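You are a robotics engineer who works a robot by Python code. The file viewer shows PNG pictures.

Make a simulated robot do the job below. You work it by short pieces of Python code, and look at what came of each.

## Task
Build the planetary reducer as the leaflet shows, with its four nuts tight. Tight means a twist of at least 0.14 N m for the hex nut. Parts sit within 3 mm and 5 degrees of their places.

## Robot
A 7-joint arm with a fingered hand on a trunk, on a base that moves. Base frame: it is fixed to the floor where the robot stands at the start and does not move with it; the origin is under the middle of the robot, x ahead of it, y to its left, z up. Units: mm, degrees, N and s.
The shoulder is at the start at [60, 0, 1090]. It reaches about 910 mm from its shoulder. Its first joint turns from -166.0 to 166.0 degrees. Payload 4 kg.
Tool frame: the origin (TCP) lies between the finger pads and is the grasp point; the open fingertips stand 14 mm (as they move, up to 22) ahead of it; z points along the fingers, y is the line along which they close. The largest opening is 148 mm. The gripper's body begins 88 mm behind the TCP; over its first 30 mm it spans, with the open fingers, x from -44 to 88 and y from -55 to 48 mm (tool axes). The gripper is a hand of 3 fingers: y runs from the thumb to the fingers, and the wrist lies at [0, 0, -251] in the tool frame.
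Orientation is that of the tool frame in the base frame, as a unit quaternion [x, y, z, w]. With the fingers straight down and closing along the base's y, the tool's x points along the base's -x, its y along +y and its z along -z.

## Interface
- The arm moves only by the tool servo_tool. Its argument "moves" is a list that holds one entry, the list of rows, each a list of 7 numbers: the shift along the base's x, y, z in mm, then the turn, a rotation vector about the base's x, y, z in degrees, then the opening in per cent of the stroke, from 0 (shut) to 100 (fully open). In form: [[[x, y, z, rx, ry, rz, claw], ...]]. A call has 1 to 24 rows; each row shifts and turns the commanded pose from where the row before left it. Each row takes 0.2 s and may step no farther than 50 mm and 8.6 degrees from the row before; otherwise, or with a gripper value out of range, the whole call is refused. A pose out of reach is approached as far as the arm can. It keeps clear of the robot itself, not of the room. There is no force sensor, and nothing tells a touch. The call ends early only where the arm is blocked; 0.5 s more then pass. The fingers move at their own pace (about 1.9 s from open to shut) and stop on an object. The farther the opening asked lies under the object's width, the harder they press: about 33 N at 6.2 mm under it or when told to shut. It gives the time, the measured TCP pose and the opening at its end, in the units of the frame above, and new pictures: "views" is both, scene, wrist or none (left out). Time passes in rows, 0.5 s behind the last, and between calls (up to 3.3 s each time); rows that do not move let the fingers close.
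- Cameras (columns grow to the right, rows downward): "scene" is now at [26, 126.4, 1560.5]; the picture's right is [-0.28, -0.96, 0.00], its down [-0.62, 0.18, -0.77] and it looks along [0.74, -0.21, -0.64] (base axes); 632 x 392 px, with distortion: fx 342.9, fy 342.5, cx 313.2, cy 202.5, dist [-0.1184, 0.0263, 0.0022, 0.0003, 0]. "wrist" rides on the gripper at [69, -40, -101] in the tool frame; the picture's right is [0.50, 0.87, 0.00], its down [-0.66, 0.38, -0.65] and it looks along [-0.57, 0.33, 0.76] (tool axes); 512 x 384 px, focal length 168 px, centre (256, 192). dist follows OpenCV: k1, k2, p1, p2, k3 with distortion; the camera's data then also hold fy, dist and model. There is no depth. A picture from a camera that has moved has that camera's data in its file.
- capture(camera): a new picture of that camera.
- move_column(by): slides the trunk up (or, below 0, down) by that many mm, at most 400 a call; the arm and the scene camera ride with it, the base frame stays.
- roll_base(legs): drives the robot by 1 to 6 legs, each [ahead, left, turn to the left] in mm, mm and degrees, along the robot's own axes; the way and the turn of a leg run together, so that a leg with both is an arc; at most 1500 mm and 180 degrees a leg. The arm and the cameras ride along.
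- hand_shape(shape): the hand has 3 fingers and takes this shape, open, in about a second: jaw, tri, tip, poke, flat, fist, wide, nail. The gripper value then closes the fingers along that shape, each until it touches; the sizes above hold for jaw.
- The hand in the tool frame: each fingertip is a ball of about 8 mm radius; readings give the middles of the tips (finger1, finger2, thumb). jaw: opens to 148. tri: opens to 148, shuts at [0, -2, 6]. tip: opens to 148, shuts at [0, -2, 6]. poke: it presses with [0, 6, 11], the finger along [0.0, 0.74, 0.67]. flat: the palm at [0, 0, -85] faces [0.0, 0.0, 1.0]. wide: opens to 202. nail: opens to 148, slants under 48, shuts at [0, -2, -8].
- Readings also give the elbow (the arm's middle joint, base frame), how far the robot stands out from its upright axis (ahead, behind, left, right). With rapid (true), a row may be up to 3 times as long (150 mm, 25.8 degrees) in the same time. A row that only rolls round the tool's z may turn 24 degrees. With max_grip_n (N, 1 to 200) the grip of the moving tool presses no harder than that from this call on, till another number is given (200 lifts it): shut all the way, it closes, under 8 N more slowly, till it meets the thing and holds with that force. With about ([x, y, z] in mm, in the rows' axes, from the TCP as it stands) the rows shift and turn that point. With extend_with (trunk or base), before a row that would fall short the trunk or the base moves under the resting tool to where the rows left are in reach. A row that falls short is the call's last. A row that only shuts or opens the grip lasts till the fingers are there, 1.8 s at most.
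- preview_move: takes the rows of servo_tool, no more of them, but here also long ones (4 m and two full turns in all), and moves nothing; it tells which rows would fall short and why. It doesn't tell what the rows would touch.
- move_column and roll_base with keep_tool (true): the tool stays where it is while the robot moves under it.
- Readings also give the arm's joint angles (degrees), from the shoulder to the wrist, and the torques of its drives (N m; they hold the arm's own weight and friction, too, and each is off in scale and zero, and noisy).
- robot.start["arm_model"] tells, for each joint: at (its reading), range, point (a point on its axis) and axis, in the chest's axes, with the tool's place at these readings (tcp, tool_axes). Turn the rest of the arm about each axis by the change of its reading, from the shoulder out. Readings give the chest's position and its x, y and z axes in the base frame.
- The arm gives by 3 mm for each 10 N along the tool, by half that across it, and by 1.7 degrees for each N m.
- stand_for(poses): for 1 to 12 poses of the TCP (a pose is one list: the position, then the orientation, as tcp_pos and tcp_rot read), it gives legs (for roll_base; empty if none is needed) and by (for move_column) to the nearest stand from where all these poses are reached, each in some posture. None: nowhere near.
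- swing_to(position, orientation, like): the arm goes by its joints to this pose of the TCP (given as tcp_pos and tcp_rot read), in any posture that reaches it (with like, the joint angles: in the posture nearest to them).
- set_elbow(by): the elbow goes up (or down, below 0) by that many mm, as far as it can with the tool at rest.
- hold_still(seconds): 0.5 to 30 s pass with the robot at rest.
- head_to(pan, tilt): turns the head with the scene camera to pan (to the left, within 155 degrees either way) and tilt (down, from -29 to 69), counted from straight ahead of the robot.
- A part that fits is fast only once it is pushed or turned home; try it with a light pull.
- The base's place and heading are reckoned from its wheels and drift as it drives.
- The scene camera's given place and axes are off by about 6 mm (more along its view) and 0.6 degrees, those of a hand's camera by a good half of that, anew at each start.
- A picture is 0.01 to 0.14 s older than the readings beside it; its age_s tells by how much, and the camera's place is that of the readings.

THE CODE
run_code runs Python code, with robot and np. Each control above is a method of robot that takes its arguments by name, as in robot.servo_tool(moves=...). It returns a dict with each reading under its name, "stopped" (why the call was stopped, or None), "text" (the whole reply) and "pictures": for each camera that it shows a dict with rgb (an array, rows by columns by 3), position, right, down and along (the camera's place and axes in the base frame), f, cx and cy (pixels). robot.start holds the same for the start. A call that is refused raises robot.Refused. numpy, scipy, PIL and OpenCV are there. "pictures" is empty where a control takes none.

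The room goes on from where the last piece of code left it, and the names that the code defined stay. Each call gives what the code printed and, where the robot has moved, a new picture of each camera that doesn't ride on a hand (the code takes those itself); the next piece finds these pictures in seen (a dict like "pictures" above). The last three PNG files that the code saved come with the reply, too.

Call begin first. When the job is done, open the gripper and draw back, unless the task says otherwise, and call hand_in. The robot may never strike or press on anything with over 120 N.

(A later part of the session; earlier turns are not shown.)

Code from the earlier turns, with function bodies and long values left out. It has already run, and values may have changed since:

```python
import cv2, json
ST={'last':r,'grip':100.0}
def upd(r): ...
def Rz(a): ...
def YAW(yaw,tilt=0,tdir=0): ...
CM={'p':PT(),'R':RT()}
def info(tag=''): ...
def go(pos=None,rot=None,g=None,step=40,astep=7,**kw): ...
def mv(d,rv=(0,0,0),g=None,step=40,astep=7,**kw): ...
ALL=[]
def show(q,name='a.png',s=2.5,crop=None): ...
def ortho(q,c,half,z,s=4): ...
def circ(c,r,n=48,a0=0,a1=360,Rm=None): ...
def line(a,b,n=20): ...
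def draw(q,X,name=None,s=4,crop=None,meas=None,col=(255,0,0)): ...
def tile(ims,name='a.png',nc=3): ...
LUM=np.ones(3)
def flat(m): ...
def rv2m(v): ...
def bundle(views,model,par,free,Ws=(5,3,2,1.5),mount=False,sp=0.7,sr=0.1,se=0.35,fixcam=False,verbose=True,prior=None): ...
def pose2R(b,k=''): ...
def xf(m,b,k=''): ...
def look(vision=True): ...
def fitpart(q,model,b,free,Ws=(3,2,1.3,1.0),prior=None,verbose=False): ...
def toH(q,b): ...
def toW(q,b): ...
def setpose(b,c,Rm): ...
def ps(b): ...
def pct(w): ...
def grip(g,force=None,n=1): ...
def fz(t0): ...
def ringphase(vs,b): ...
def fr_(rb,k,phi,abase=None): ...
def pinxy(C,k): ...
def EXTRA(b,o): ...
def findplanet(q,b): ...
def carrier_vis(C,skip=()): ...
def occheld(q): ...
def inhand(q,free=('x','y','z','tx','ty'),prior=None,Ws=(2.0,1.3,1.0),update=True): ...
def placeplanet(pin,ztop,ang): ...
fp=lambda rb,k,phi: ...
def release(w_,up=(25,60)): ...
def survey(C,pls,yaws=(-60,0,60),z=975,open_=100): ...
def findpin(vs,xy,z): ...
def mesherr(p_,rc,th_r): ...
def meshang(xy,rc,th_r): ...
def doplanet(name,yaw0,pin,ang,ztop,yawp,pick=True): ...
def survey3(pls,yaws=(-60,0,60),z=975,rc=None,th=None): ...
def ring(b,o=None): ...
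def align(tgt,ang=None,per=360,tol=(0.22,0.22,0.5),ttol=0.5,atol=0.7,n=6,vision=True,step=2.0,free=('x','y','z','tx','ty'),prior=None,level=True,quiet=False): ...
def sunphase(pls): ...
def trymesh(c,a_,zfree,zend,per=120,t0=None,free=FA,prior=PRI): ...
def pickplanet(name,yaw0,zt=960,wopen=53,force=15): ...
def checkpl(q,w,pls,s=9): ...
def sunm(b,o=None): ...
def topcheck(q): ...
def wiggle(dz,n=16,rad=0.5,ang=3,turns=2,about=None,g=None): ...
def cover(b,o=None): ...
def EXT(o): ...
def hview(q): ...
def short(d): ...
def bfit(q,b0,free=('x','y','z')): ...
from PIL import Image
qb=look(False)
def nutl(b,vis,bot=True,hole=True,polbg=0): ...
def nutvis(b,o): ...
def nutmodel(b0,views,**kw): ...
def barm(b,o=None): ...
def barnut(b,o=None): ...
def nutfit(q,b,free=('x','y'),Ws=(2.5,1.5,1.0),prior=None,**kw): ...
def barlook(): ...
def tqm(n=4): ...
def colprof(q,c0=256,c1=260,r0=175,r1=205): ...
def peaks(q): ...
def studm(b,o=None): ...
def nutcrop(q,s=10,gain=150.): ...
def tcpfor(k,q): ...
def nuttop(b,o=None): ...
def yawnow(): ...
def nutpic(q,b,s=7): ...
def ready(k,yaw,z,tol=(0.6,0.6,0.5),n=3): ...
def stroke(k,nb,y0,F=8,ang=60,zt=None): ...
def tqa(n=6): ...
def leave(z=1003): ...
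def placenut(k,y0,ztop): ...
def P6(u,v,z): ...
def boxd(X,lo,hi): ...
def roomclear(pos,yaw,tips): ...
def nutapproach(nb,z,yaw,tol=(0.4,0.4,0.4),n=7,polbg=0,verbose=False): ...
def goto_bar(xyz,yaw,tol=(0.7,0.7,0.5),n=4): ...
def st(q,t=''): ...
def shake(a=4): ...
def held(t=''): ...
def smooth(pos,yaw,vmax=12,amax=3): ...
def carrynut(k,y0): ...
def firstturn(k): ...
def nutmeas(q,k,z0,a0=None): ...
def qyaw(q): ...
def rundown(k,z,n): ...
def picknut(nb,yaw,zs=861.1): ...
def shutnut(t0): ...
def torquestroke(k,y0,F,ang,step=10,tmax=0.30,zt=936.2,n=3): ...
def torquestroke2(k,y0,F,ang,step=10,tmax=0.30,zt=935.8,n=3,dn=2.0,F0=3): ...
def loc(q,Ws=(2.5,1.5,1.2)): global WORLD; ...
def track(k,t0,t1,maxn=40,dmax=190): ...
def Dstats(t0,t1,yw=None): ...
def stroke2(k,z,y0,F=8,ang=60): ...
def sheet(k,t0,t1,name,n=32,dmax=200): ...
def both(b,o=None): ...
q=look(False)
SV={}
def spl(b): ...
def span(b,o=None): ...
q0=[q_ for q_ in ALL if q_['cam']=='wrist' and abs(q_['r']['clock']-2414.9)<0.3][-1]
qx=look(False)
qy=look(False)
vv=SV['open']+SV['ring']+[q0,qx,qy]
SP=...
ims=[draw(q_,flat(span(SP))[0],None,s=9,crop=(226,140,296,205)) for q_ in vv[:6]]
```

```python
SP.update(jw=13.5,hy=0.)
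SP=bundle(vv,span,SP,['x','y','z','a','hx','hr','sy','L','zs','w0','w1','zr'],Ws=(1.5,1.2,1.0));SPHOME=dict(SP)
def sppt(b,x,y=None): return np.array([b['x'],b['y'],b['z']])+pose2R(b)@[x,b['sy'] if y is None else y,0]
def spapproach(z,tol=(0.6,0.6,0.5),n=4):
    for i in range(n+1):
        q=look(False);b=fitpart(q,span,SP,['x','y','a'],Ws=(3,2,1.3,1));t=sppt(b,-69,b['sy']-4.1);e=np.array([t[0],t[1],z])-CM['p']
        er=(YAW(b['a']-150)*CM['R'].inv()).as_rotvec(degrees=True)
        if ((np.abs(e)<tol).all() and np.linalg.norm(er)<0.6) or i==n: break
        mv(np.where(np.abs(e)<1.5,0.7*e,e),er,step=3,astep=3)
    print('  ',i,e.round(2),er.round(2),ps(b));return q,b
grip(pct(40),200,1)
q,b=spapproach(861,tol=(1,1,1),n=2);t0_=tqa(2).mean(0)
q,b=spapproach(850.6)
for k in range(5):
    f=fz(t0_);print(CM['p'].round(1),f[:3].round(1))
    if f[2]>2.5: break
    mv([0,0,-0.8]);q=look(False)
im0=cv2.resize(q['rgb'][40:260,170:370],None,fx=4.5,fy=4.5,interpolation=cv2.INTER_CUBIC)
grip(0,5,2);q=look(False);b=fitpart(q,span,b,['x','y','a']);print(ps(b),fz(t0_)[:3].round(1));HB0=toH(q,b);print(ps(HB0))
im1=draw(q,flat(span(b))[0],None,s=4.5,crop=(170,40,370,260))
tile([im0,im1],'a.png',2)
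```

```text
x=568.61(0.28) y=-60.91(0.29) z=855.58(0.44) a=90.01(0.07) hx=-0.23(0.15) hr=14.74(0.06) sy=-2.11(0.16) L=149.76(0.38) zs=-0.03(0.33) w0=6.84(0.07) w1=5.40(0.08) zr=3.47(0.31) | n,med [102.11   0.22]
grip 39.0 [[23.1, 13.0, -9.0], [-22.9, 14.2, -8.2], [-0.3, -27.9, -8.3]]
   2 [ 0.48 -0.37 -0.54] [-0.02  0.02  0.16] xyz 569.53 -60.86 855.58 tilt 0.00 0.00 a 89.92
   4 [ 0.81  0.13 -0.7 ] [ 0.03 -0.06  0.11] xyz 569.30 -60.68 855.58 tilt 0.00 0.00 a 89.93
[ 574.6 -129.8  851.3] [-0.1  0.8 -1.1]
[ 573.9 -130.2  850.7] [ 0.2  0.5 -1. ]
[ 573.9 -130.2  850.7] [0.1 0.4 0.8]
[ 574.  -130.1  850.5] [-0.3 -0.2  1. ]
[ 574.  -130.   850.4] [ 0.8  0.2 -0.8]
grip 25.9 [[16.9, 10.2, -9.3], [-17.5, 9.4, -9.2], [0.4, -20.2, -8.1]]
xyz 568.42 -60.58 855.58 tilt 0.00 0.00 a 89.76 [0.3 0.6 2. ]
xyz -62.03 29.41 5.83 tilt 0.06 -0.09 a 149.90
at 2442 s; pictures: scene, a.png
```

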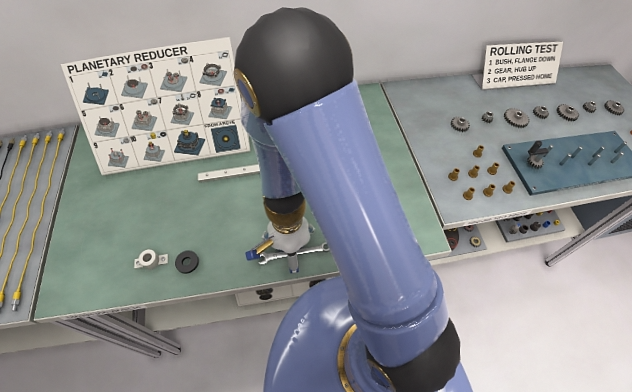

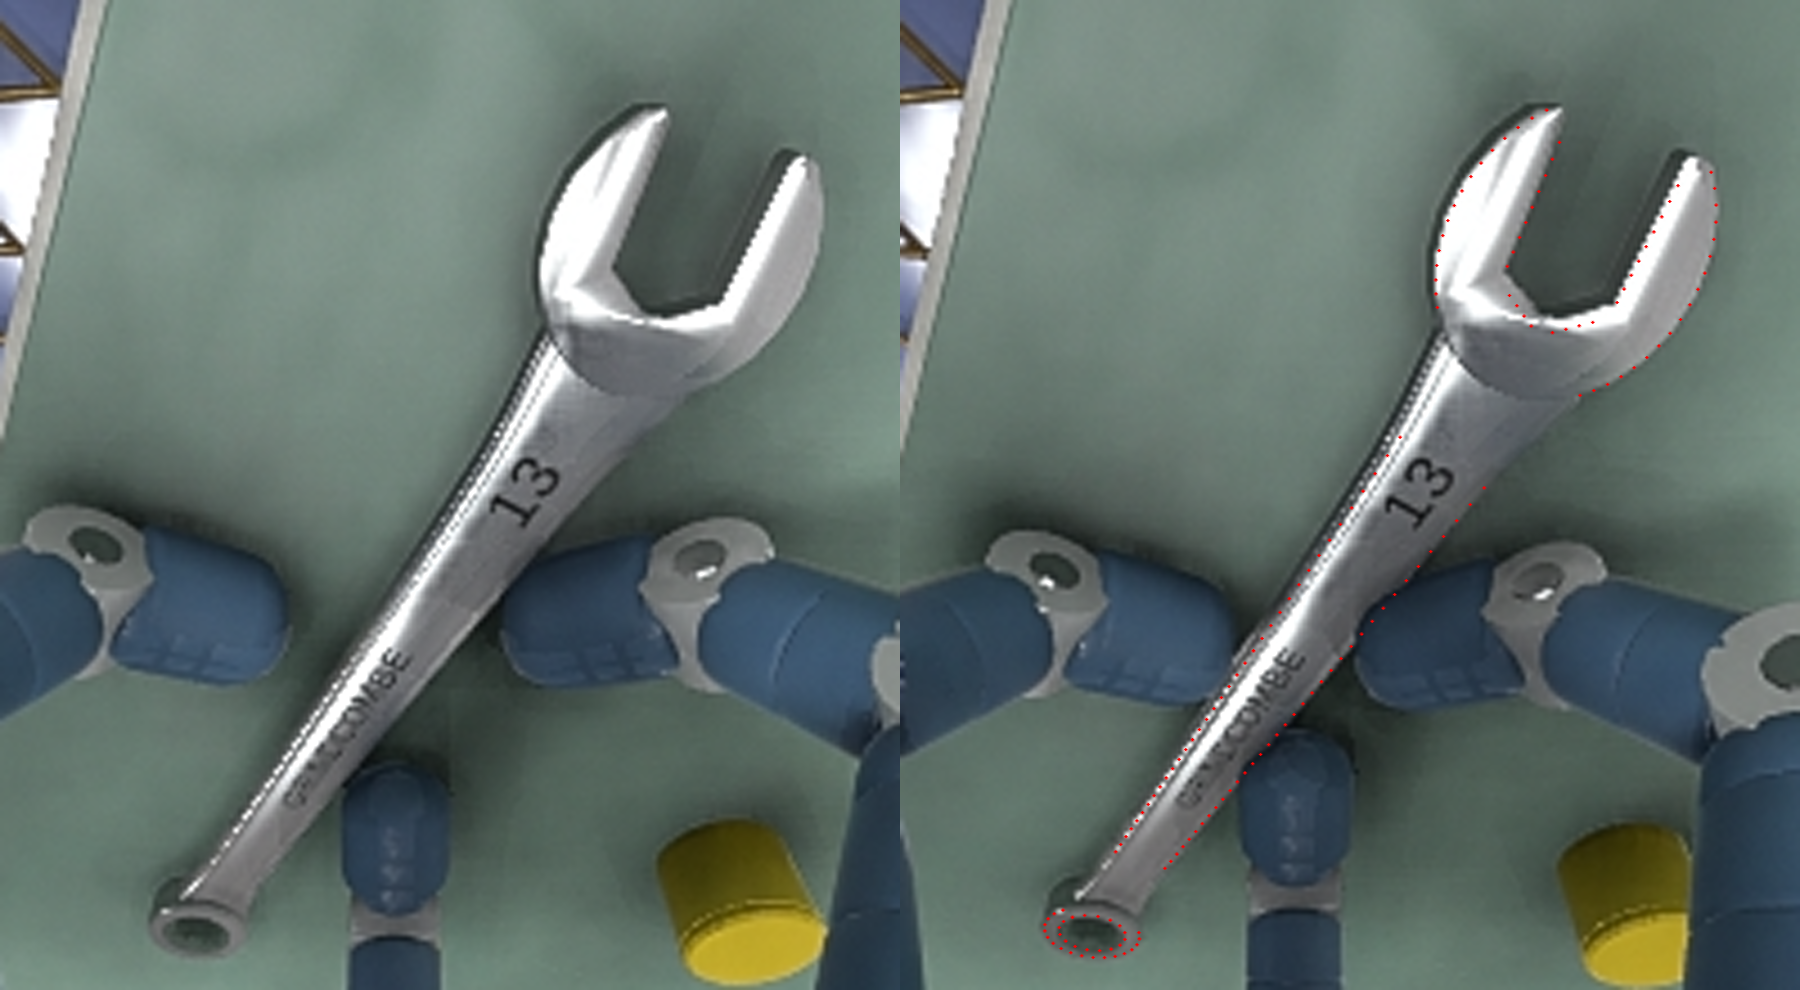

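```python
def spfit(q,b0,free=('x','y','z','a','tx','ty'),prior=None,Ws=(3,2,1.3,1.0)):
    return fitpart(hview(q),span,b0,list(free),Ws=Ws,prior=prior or {'z':1.0,'tx':2,'ty':2})
def pitchroll(b):
    Rm=pose2R(b);return np.degrees(np.arcsin(Rm[2,0])),np.degrees(np.arcsin(Rm[2,1]))
def sppic(q,b,s=4.5): return draw(hview(q),flat(span(b))[0],None,s=s,crop=(170,40,370,260))
grip(0,5,1);q=look(False);HB=spfit(q,HB0);print(ps(HB),'pitch,roll',np.round(pitchroll(HB),1),CM['p'].round(1),fz(t0_)[:3].round(1));im0=sppic(q,HB)
mv([0,0,6],step=3);q=look(False);HB=spfit(q,HB);print(ps(HB),'pitch,roll',np.round(pitchroll(HB),1),CM['p'].round(1),fz(t0_)[:3].round(1),q['r']['gripper_width'],q['r']['fingertips'])
tile([im0,sppic(q,HB)],'a.png',2)
```

```text
grip 13.1 [[8.8, 5.6, -8.3], [-8.1, 6.0, -7.5], [0.4, -20.2, -8.1]]
xyz -63.21 28.20 5.80 tilt 0.55 -0.67 a 149.44 pitch,roll [-0.3 -0.8] [ 574.5 -129.1  850.3] [3.1 0.5 1.2]
xyz -62.78 28.88 6.39 tilt 1.50 -0.66 a 148.51 pitch,roll [ 0.2 -1.6] [ 572.7 -130.   855.2] [ 0.5  0.6 -4.1] 9.4 [[6.8, 5.3, -8.9], [-6.5, 4.8, -8.2], [-0.6, -19.5, -6.7]]
at 2443 s; pictures: scene, a.png
```

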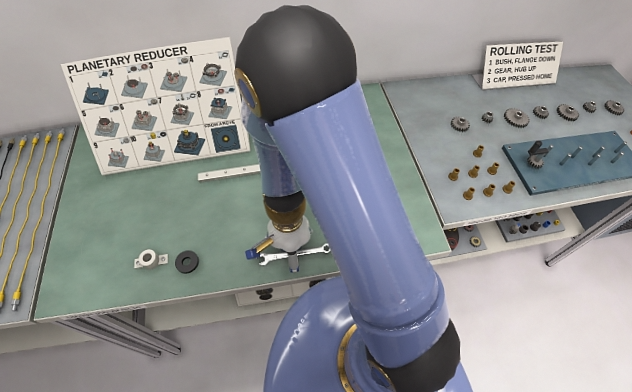

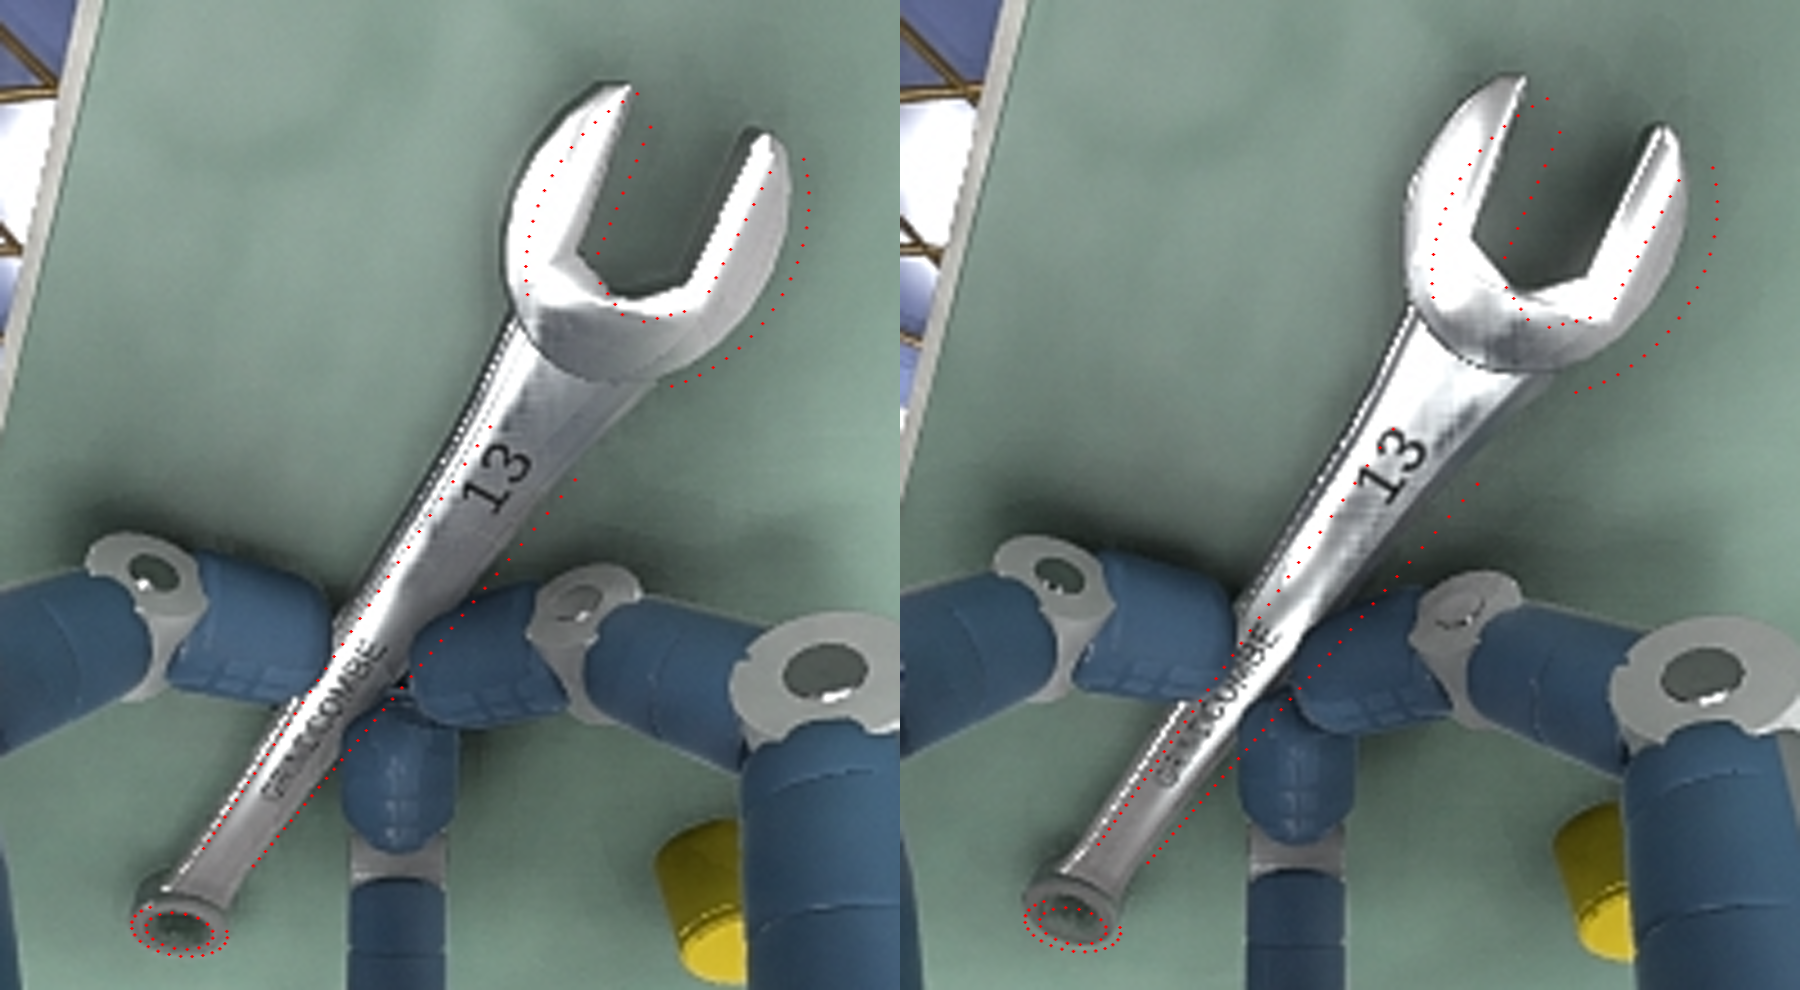

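```python
def spsearch(q,b0,dys=(-6,-4,-2,0,2),das=(-3,0,3),dzs=(0,)):
    best=None;h=hview(q)
    for dy in dys:
        for da in das:
            for dz in dzs:
                b=dict(b0);c=sppt(b,-69);b['a']+=da;c2=sppt(b,-69);d=c-c2+pose2R(b)@[0,-dy,dz]
                b['x']+=d[0];b['y']+=d[1];b['z']+=d[2]
                b=fitpart(h,span,b,['x','y','z','a','tx','ty'],Ws=(3,2,1.3,1.0),prior={'z':2,'tx':4,'ty':4})
                r,w,_=h['_r'];sc=(w/(1+(r/0.35)**2)).sum()
                if best is None or sc>best[0]: best=(sc,b)
    best[1]['sc']=best[0];return best[1]
HB=spsearch(q,HB0);print(ps(HB),'pitch,roll',np.round(pitchroll(HB),1),HB['sc'],ps(toW(q,HB)))
ims=[sppic(q,HB)]
upd(robot.hold_still(seconds=5));q=look(False);HB=spfit(q,HB);print(ps(HB),'pitch,roll',np.round(pitchroll(HB),1),CM['p'].round(1),q['r']['gripper_width'],q['r']['fingertips'])
tile(ims+[sppic(q,HB)],'a.png',2)
```

```text
xyz -64.02 26.00 4.81 tilt 0.40 -0.53 a 149.28 pitch,roll [-0.2 -0.6] 48.775277202068196 xyz 563.36 -61.58 860.00 tilt -0.26 -0.58 a 89.13
xyz -63.80 25.94 4.57 tilt 0.94 -0.83 a 149.14 pitch,roll [-0.2 -1.2] [ 572.8 -130.   855.1] 9.2 [[6.8, 5.3, -8.9], [-6.5, 4.8, -8.2], [-0.6, -19.5, -6.7]]
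at 2448 s; pictures: scene, a.png
```

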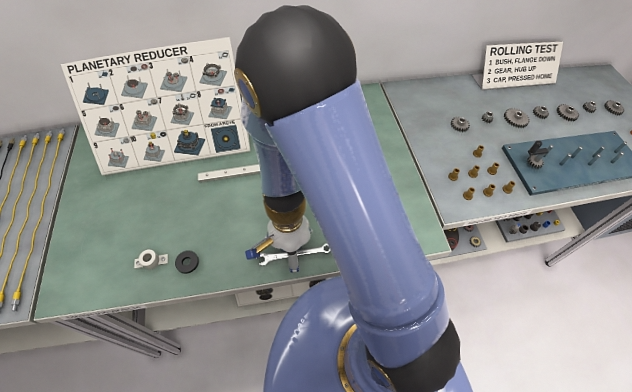

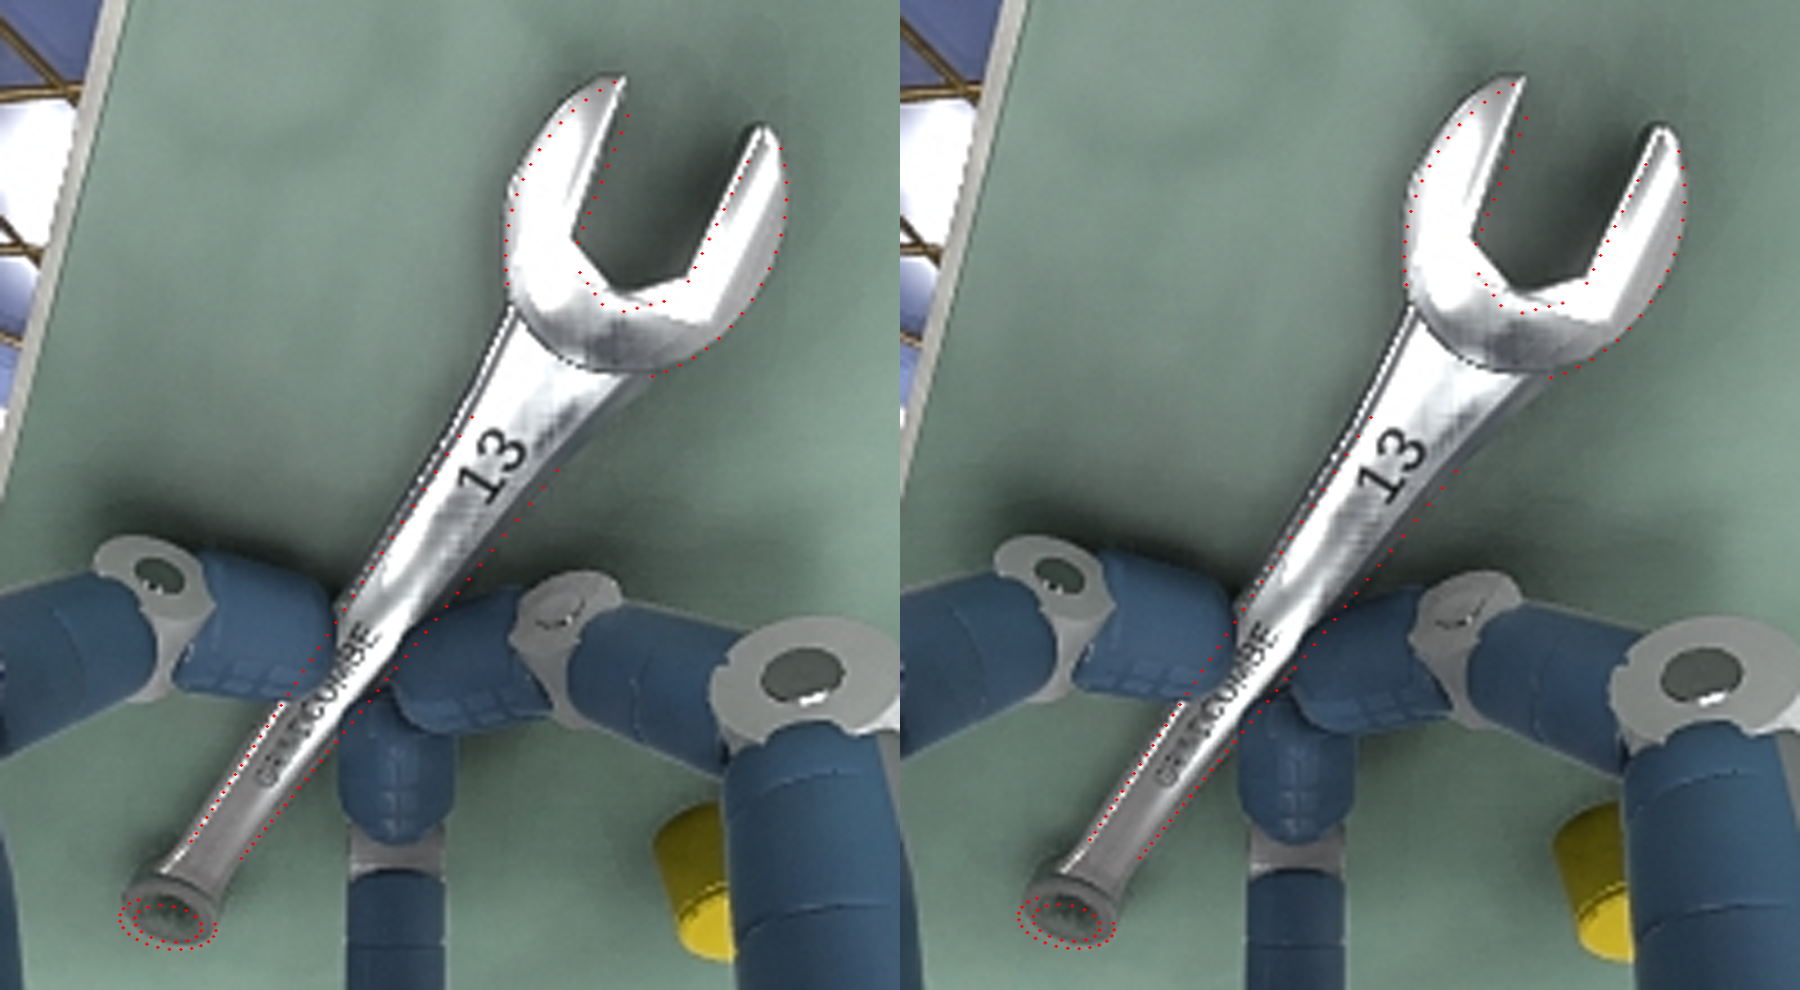

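```python
def rolled(b,roll,pitch=0):
    b=dict(b);c=sppt(b,-69);Rm=pose2R(b)@rv2m([roll,-pitch,0]);o=c-Rm@[-69,b['sy'],0];return setpose(b,o,Rm)
def shiftorigin(b,d):
    "move the jaw's centre by d along the jaw, keeping the rest of the outline"
    b=dict(b);v=Rz(b['ja']).apply([d,0,0]);o=np.array([b['x'],b['y'],b['z']])+pose2R(b)@v
    b.update(x=o[0],y=o[1],z=o[2],hx=b['hx']-d,sy=b['sy']-v[1],L=b['L']+v[0]);return b
SP=shiftorigin(SP,1.4);SPHOME=dict(SP);HB=shiftorigin(HB,1.4);HB0=shiftorigin(HB0,1.4)
h=hview(q);res=[]
for roll in (-25,-18,-12,-6,0,6,12,18,25):
    b=fitpart(h,span,rolled(HB,roll),['x','y','z','a','tx','ty'],Ws=(3,2,1.3,1.0),prior={'z':3});r,w,_=h['_r'];sc=(w/(1+(r/0.35)**2)).sum()
    res.append((sc,b));print(roll,'%.1f'%sc,ps(b),np.round(pitchroll(b),1))
HB=max(res,key=lambda x:x[0])[1]
Image.fromarray(sppic(q,HB,7)).save('a.png')
```

```text
-25 50.7 xyz -64.50 26.68 2.82 tilt 7.90 -5.56 a 148.97 [-0.7 -9.6]
-18 50.1 xyz -64.86 26.56 3.39 tilt 4.79 -3.62 a 149.04 [-0.6 -6. ]
-12 50.4 xyz -64.96 26.41 3.93 tilt 3.23 -2.45 a 149.09 [-0.4 -4. ]
-6 50.6 xyz -65.00 26.36 4.12 tilt 2.61 -2.00 a 149.10 [-0.4 -3.3]
0 51.2 xyz -65.01 26.37 4.32 tilt 1.34 -1.10 a 149.07 [-0.3 -1.7]
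6 52.4 xyz -65.14 26.24 5.09 tilt -0.78 0.65 a 149.08 [0.2 1. ]
12 44.8 xyz -65.15 25.62 7.62 tilt -11.16 8.04 a 149.19 [ 1.2 13.7]
18 55.9 xyz -65.52 25.22 8.12 tilt -18.02 11.76 a 149.22 [ 0.9 21.5]
25 61.5 xyz -63.97 25.75 4.68 tilt -17.45 10.48 a 148.64 [-0.1 20.4]
at 2448 s; pictures: a.png
```

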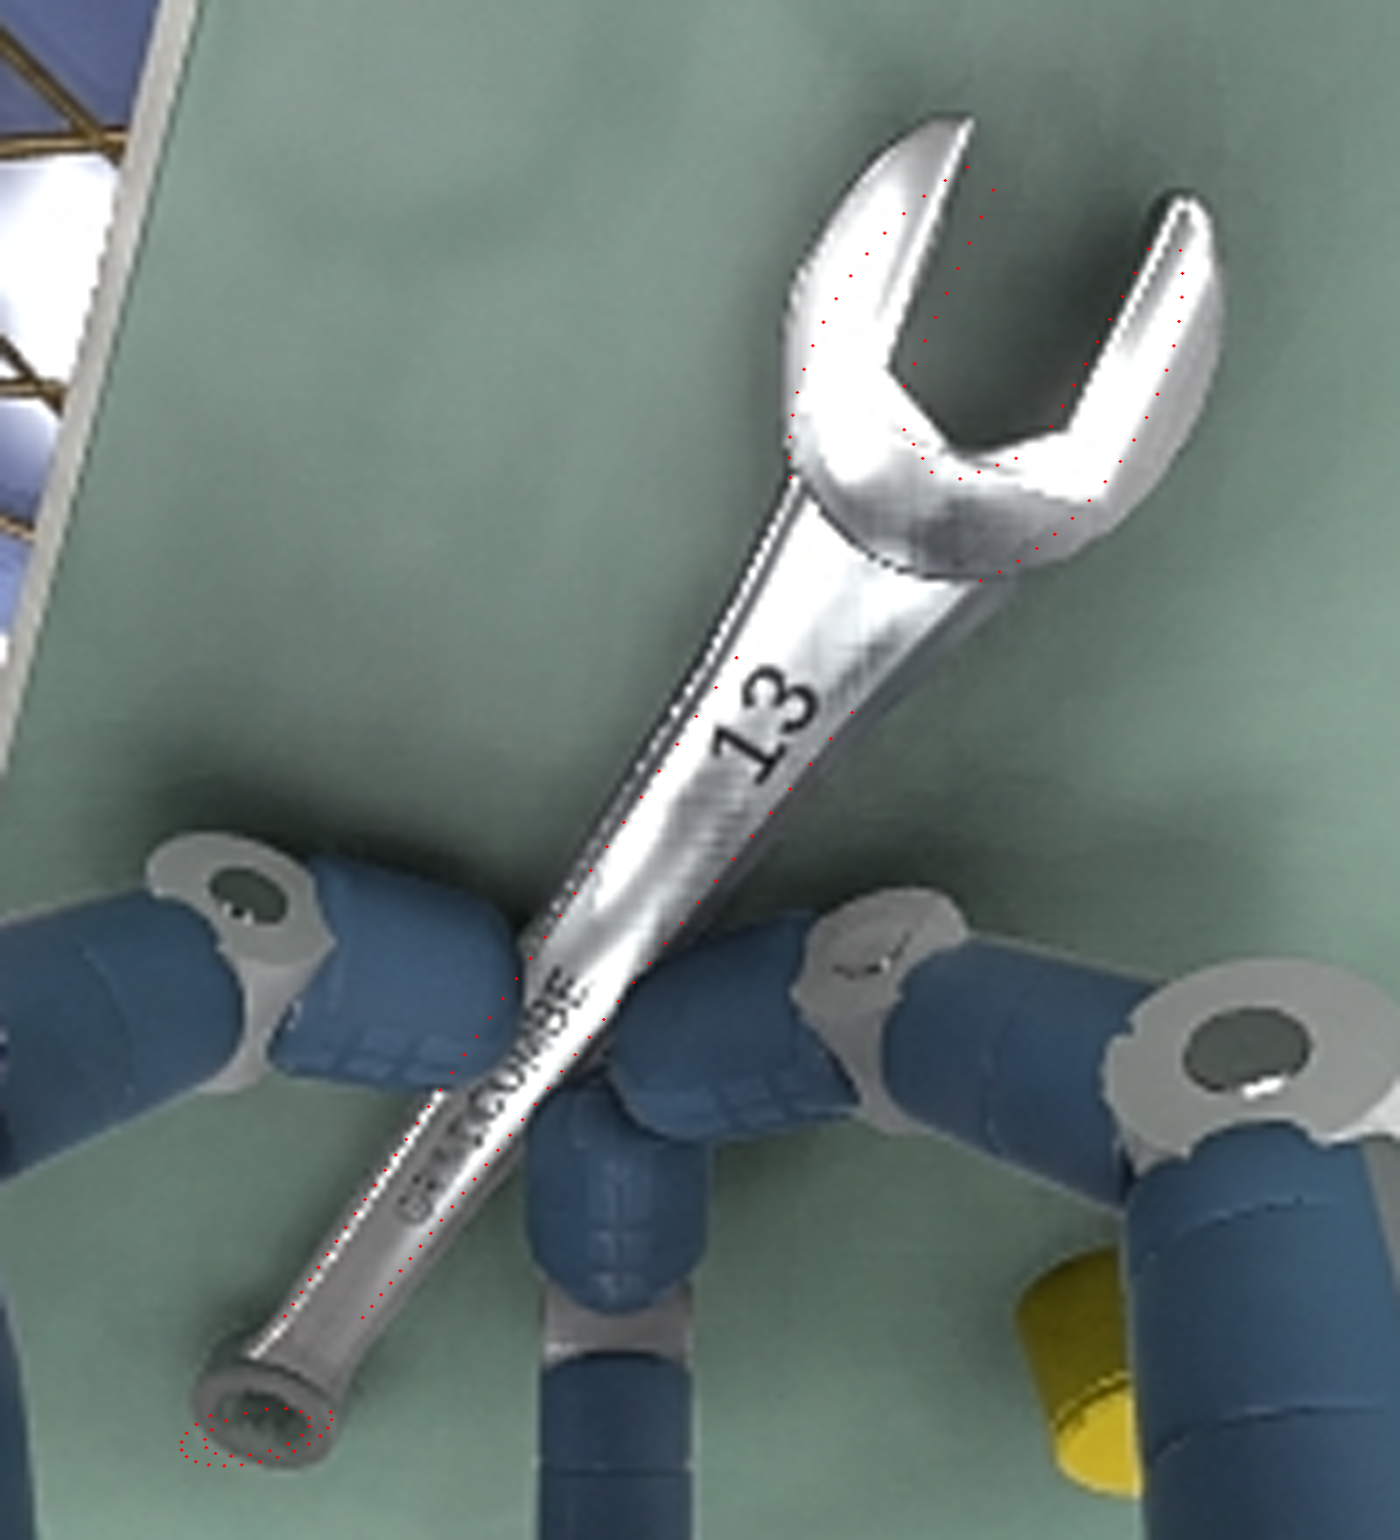

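```python
qref=q
shake(3);upd(robot.hold_still(seconds=4));q=look(False);print(q['r']['gripper_width'],q['r']['fingertips'],CM['p'].round(1))
d=np.abs(q['rgb'].astype(int)-qref['rgb']).astype(np.uint8)
tile([cv2.resize(x[40:260,170:370],None,fx=4.5,fy=4.5,interpolation=cv2.INTER_CUBIC) for x in (qref['rgb'],q['rgb'])],'a.png',2)
# rails, from stored pictures over the reducer
qq=[q_ for q_ in ALL if q_['cam']=='wrist' and 1796<q_['r']['clock']<1990 and 'sd' in q_ and abs(qyaw(q_)+103)<4]
qr=[q_ for q_ in ALL if q_['cam']=='wrist' and abs(q_['r']['clock']-1452.5)<0.2][-1]
qs_=[q_ for q_ in ALL if q_['cam']=='wrist' and 2399<q_['r']['clock']<2409 and abs(qyaw(q_))<4][-1]
tile([ortho(q_,[910,-150],(50,80),859,s=6) for q_ in (qr,qb,qs_,qq[-1])],'b.png',2)
```

```text
9.2 [[6.8, 5.3, -8.9], [-6.5, 4.8, -8.2], [-0.1, -20.3, -8.0]] [ 574.2 -130.1  853.4]
at 2454 s; pictures: scene, a.png, b.png
```

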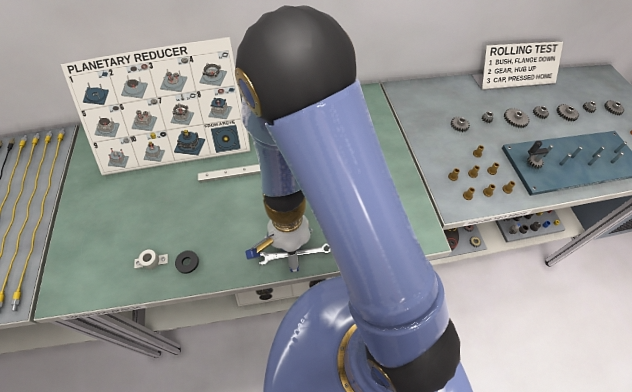

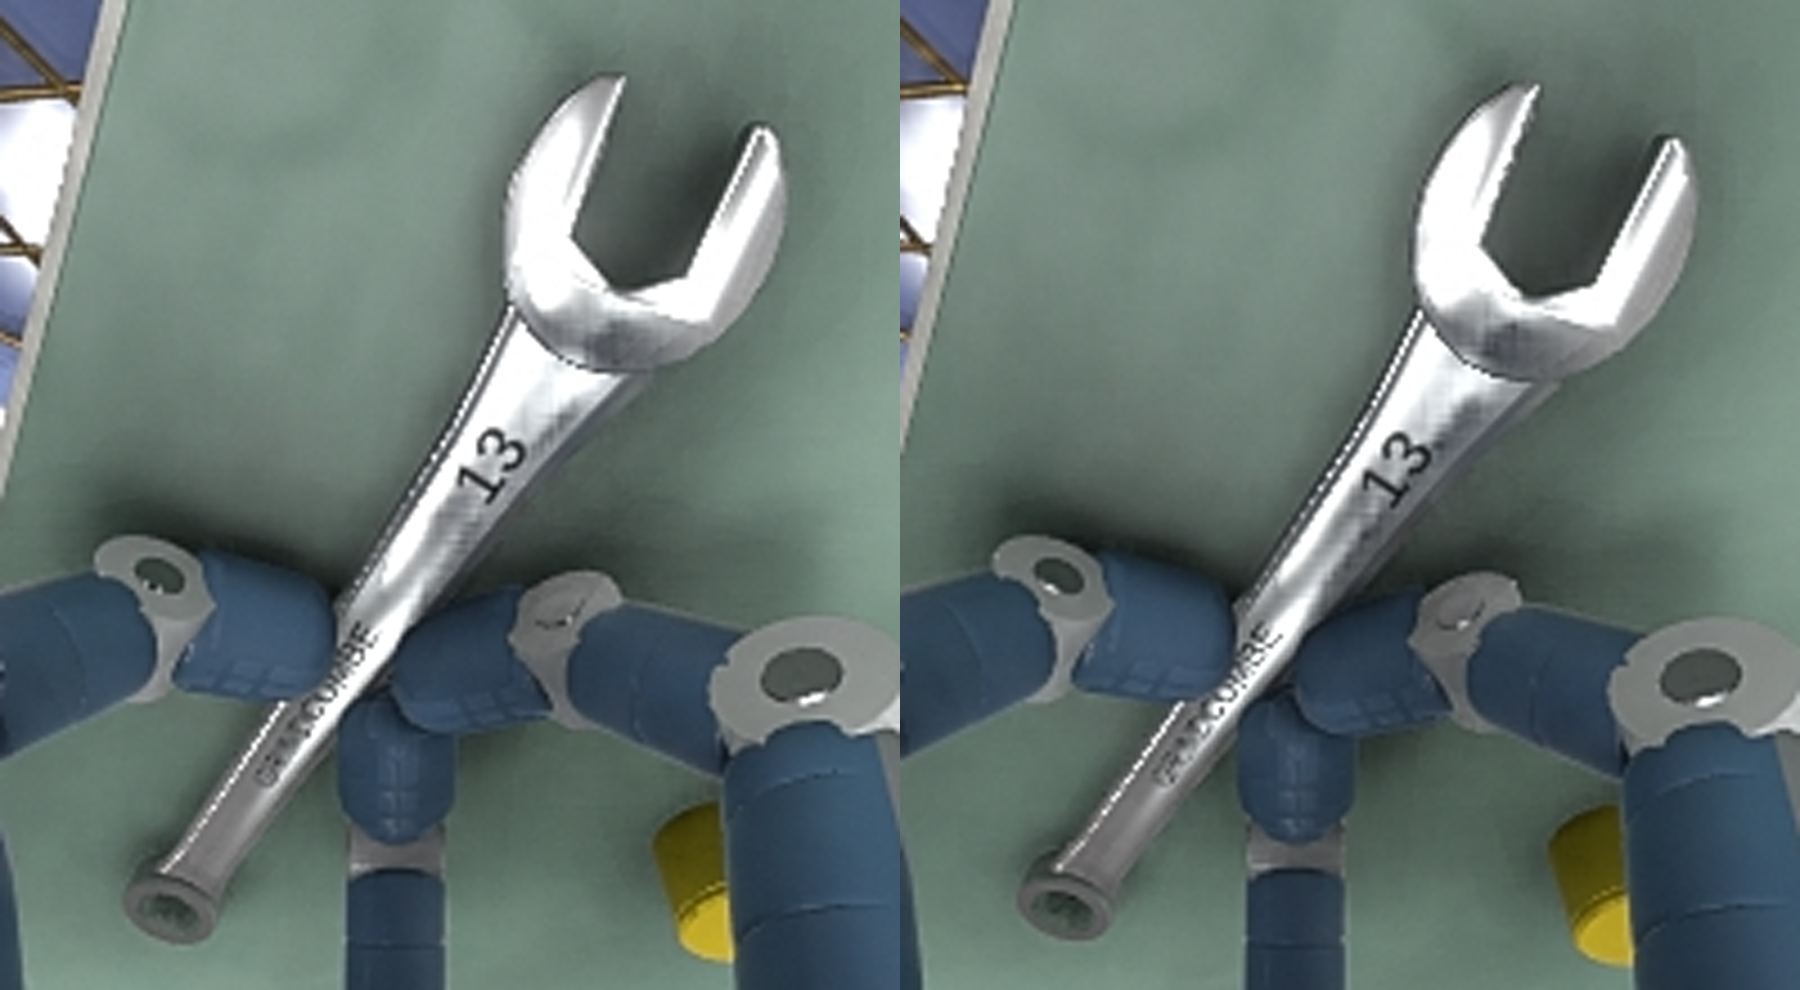

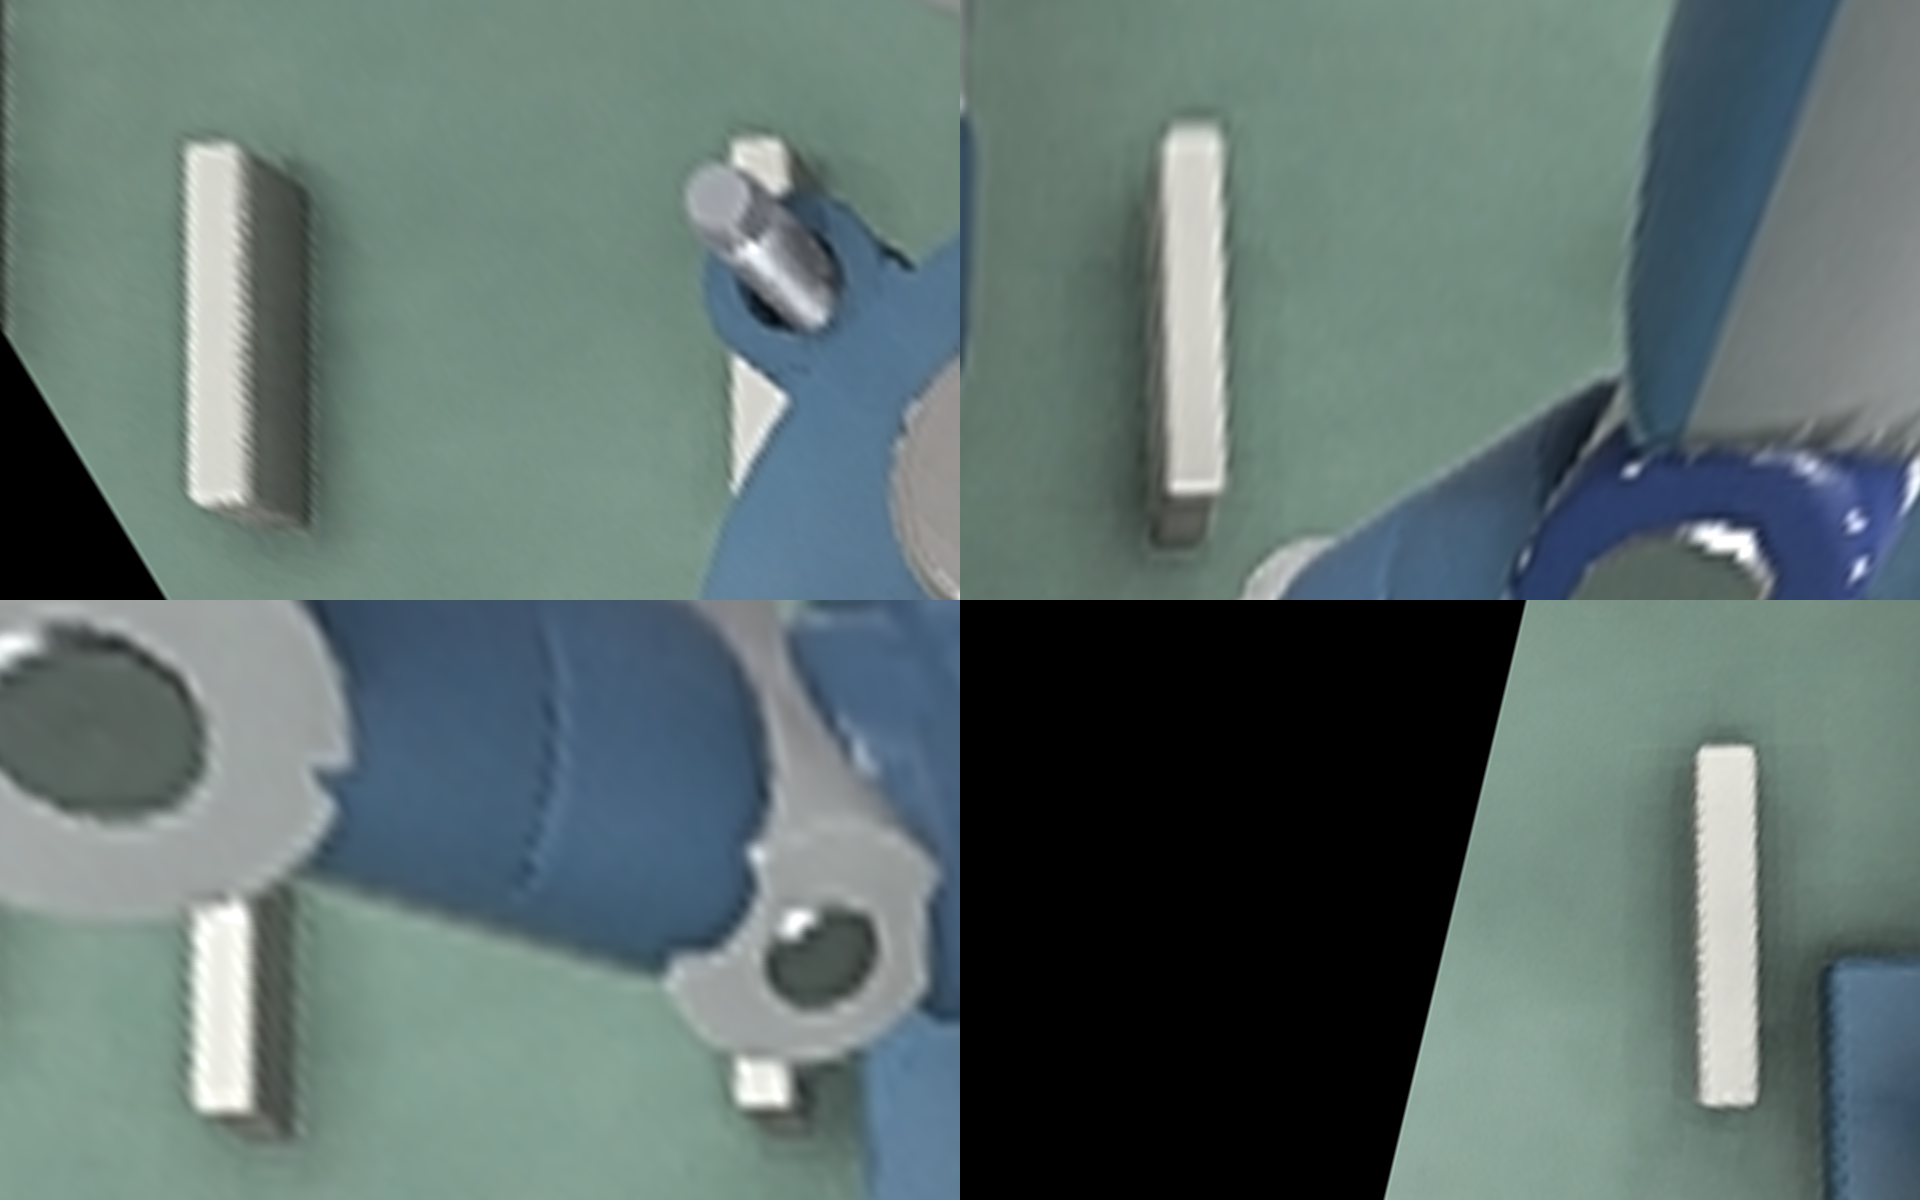

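```python
mv([0,0,8],step=2);qa_=look(False);print(qa_['r']['gripper_width'],qa_['r']['fingertips'],CM['p'].round(1))
shake(3);upd(robot.hold_still(seconds=5));q=look(False);print(q['r']['gripper_width'],q['r']['fingertips'],CM['p'].round(1))
tile([cv2.resize(x[40:260,170:370],None,fx=4.5,fy=4.5,interpolation=cv2.INTER_CUBIC) for x in (qa_['rgb'],q['rgb'])],'a.png',2)
```

```text
9.1 [[6.8, 5.3, -8.9], [-6.5, 4.8, -8.2], [-0.1, -20.3, -8.0]] [ 574.  -131.   862.3]
9.1 [[6.8, 5.3, -8.9], [-6.5, 4.8, -8.2], [-0.1, -20.3, -8.0]] [ 575.  -130.4  862.1]
at 2462 s; pictures: scene, a.png
```

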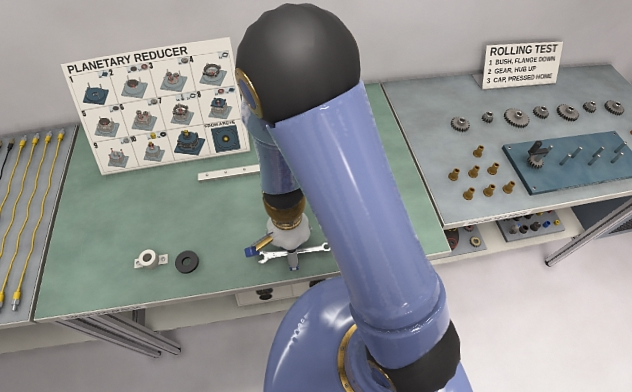

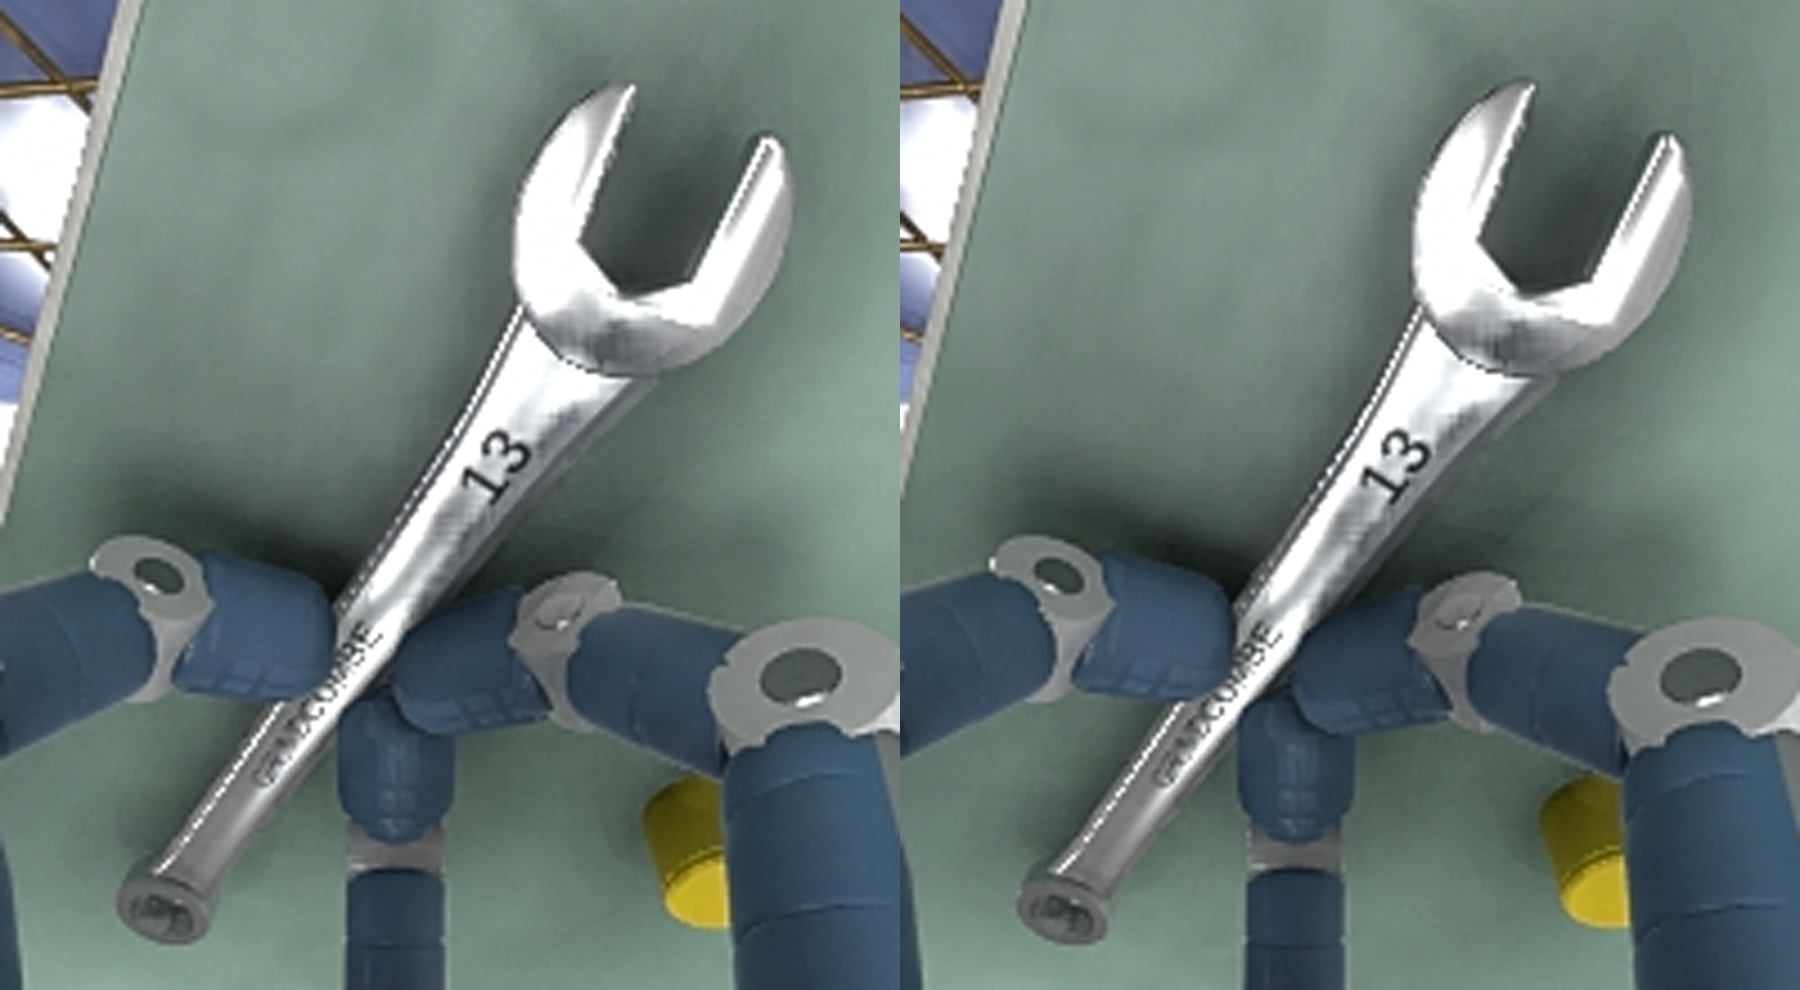

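```python
def held(t='',wmin=6):
    w=ST['last']['gripper_width'];print(t,w,CM['p'].round(0))
    if w<wmin: raise RuntimeError('lost')
smooth([585,-125,892],-60,8);held()
smooth([870,-122,892],-60,16);held()
smooth([898,-141,890],-60,8);smooth([928,-153,880],-60,8);held()
q=look(False);print(CM['p'],ps(toW(q,HB)))
show(q,'a.png',s=3.5)
```

```text
9.1 [ 585. -125.  892.]
 9.0 [ 870. -122.  892.]
 9.0 [ 928. -153.  880.]
[ 927.05 -152.84  878.98] xyz 917.58 -84.52 883.47 tilt 0.28 20.23 a 88.43
at 2474 s; pictures: scene, a.png
```

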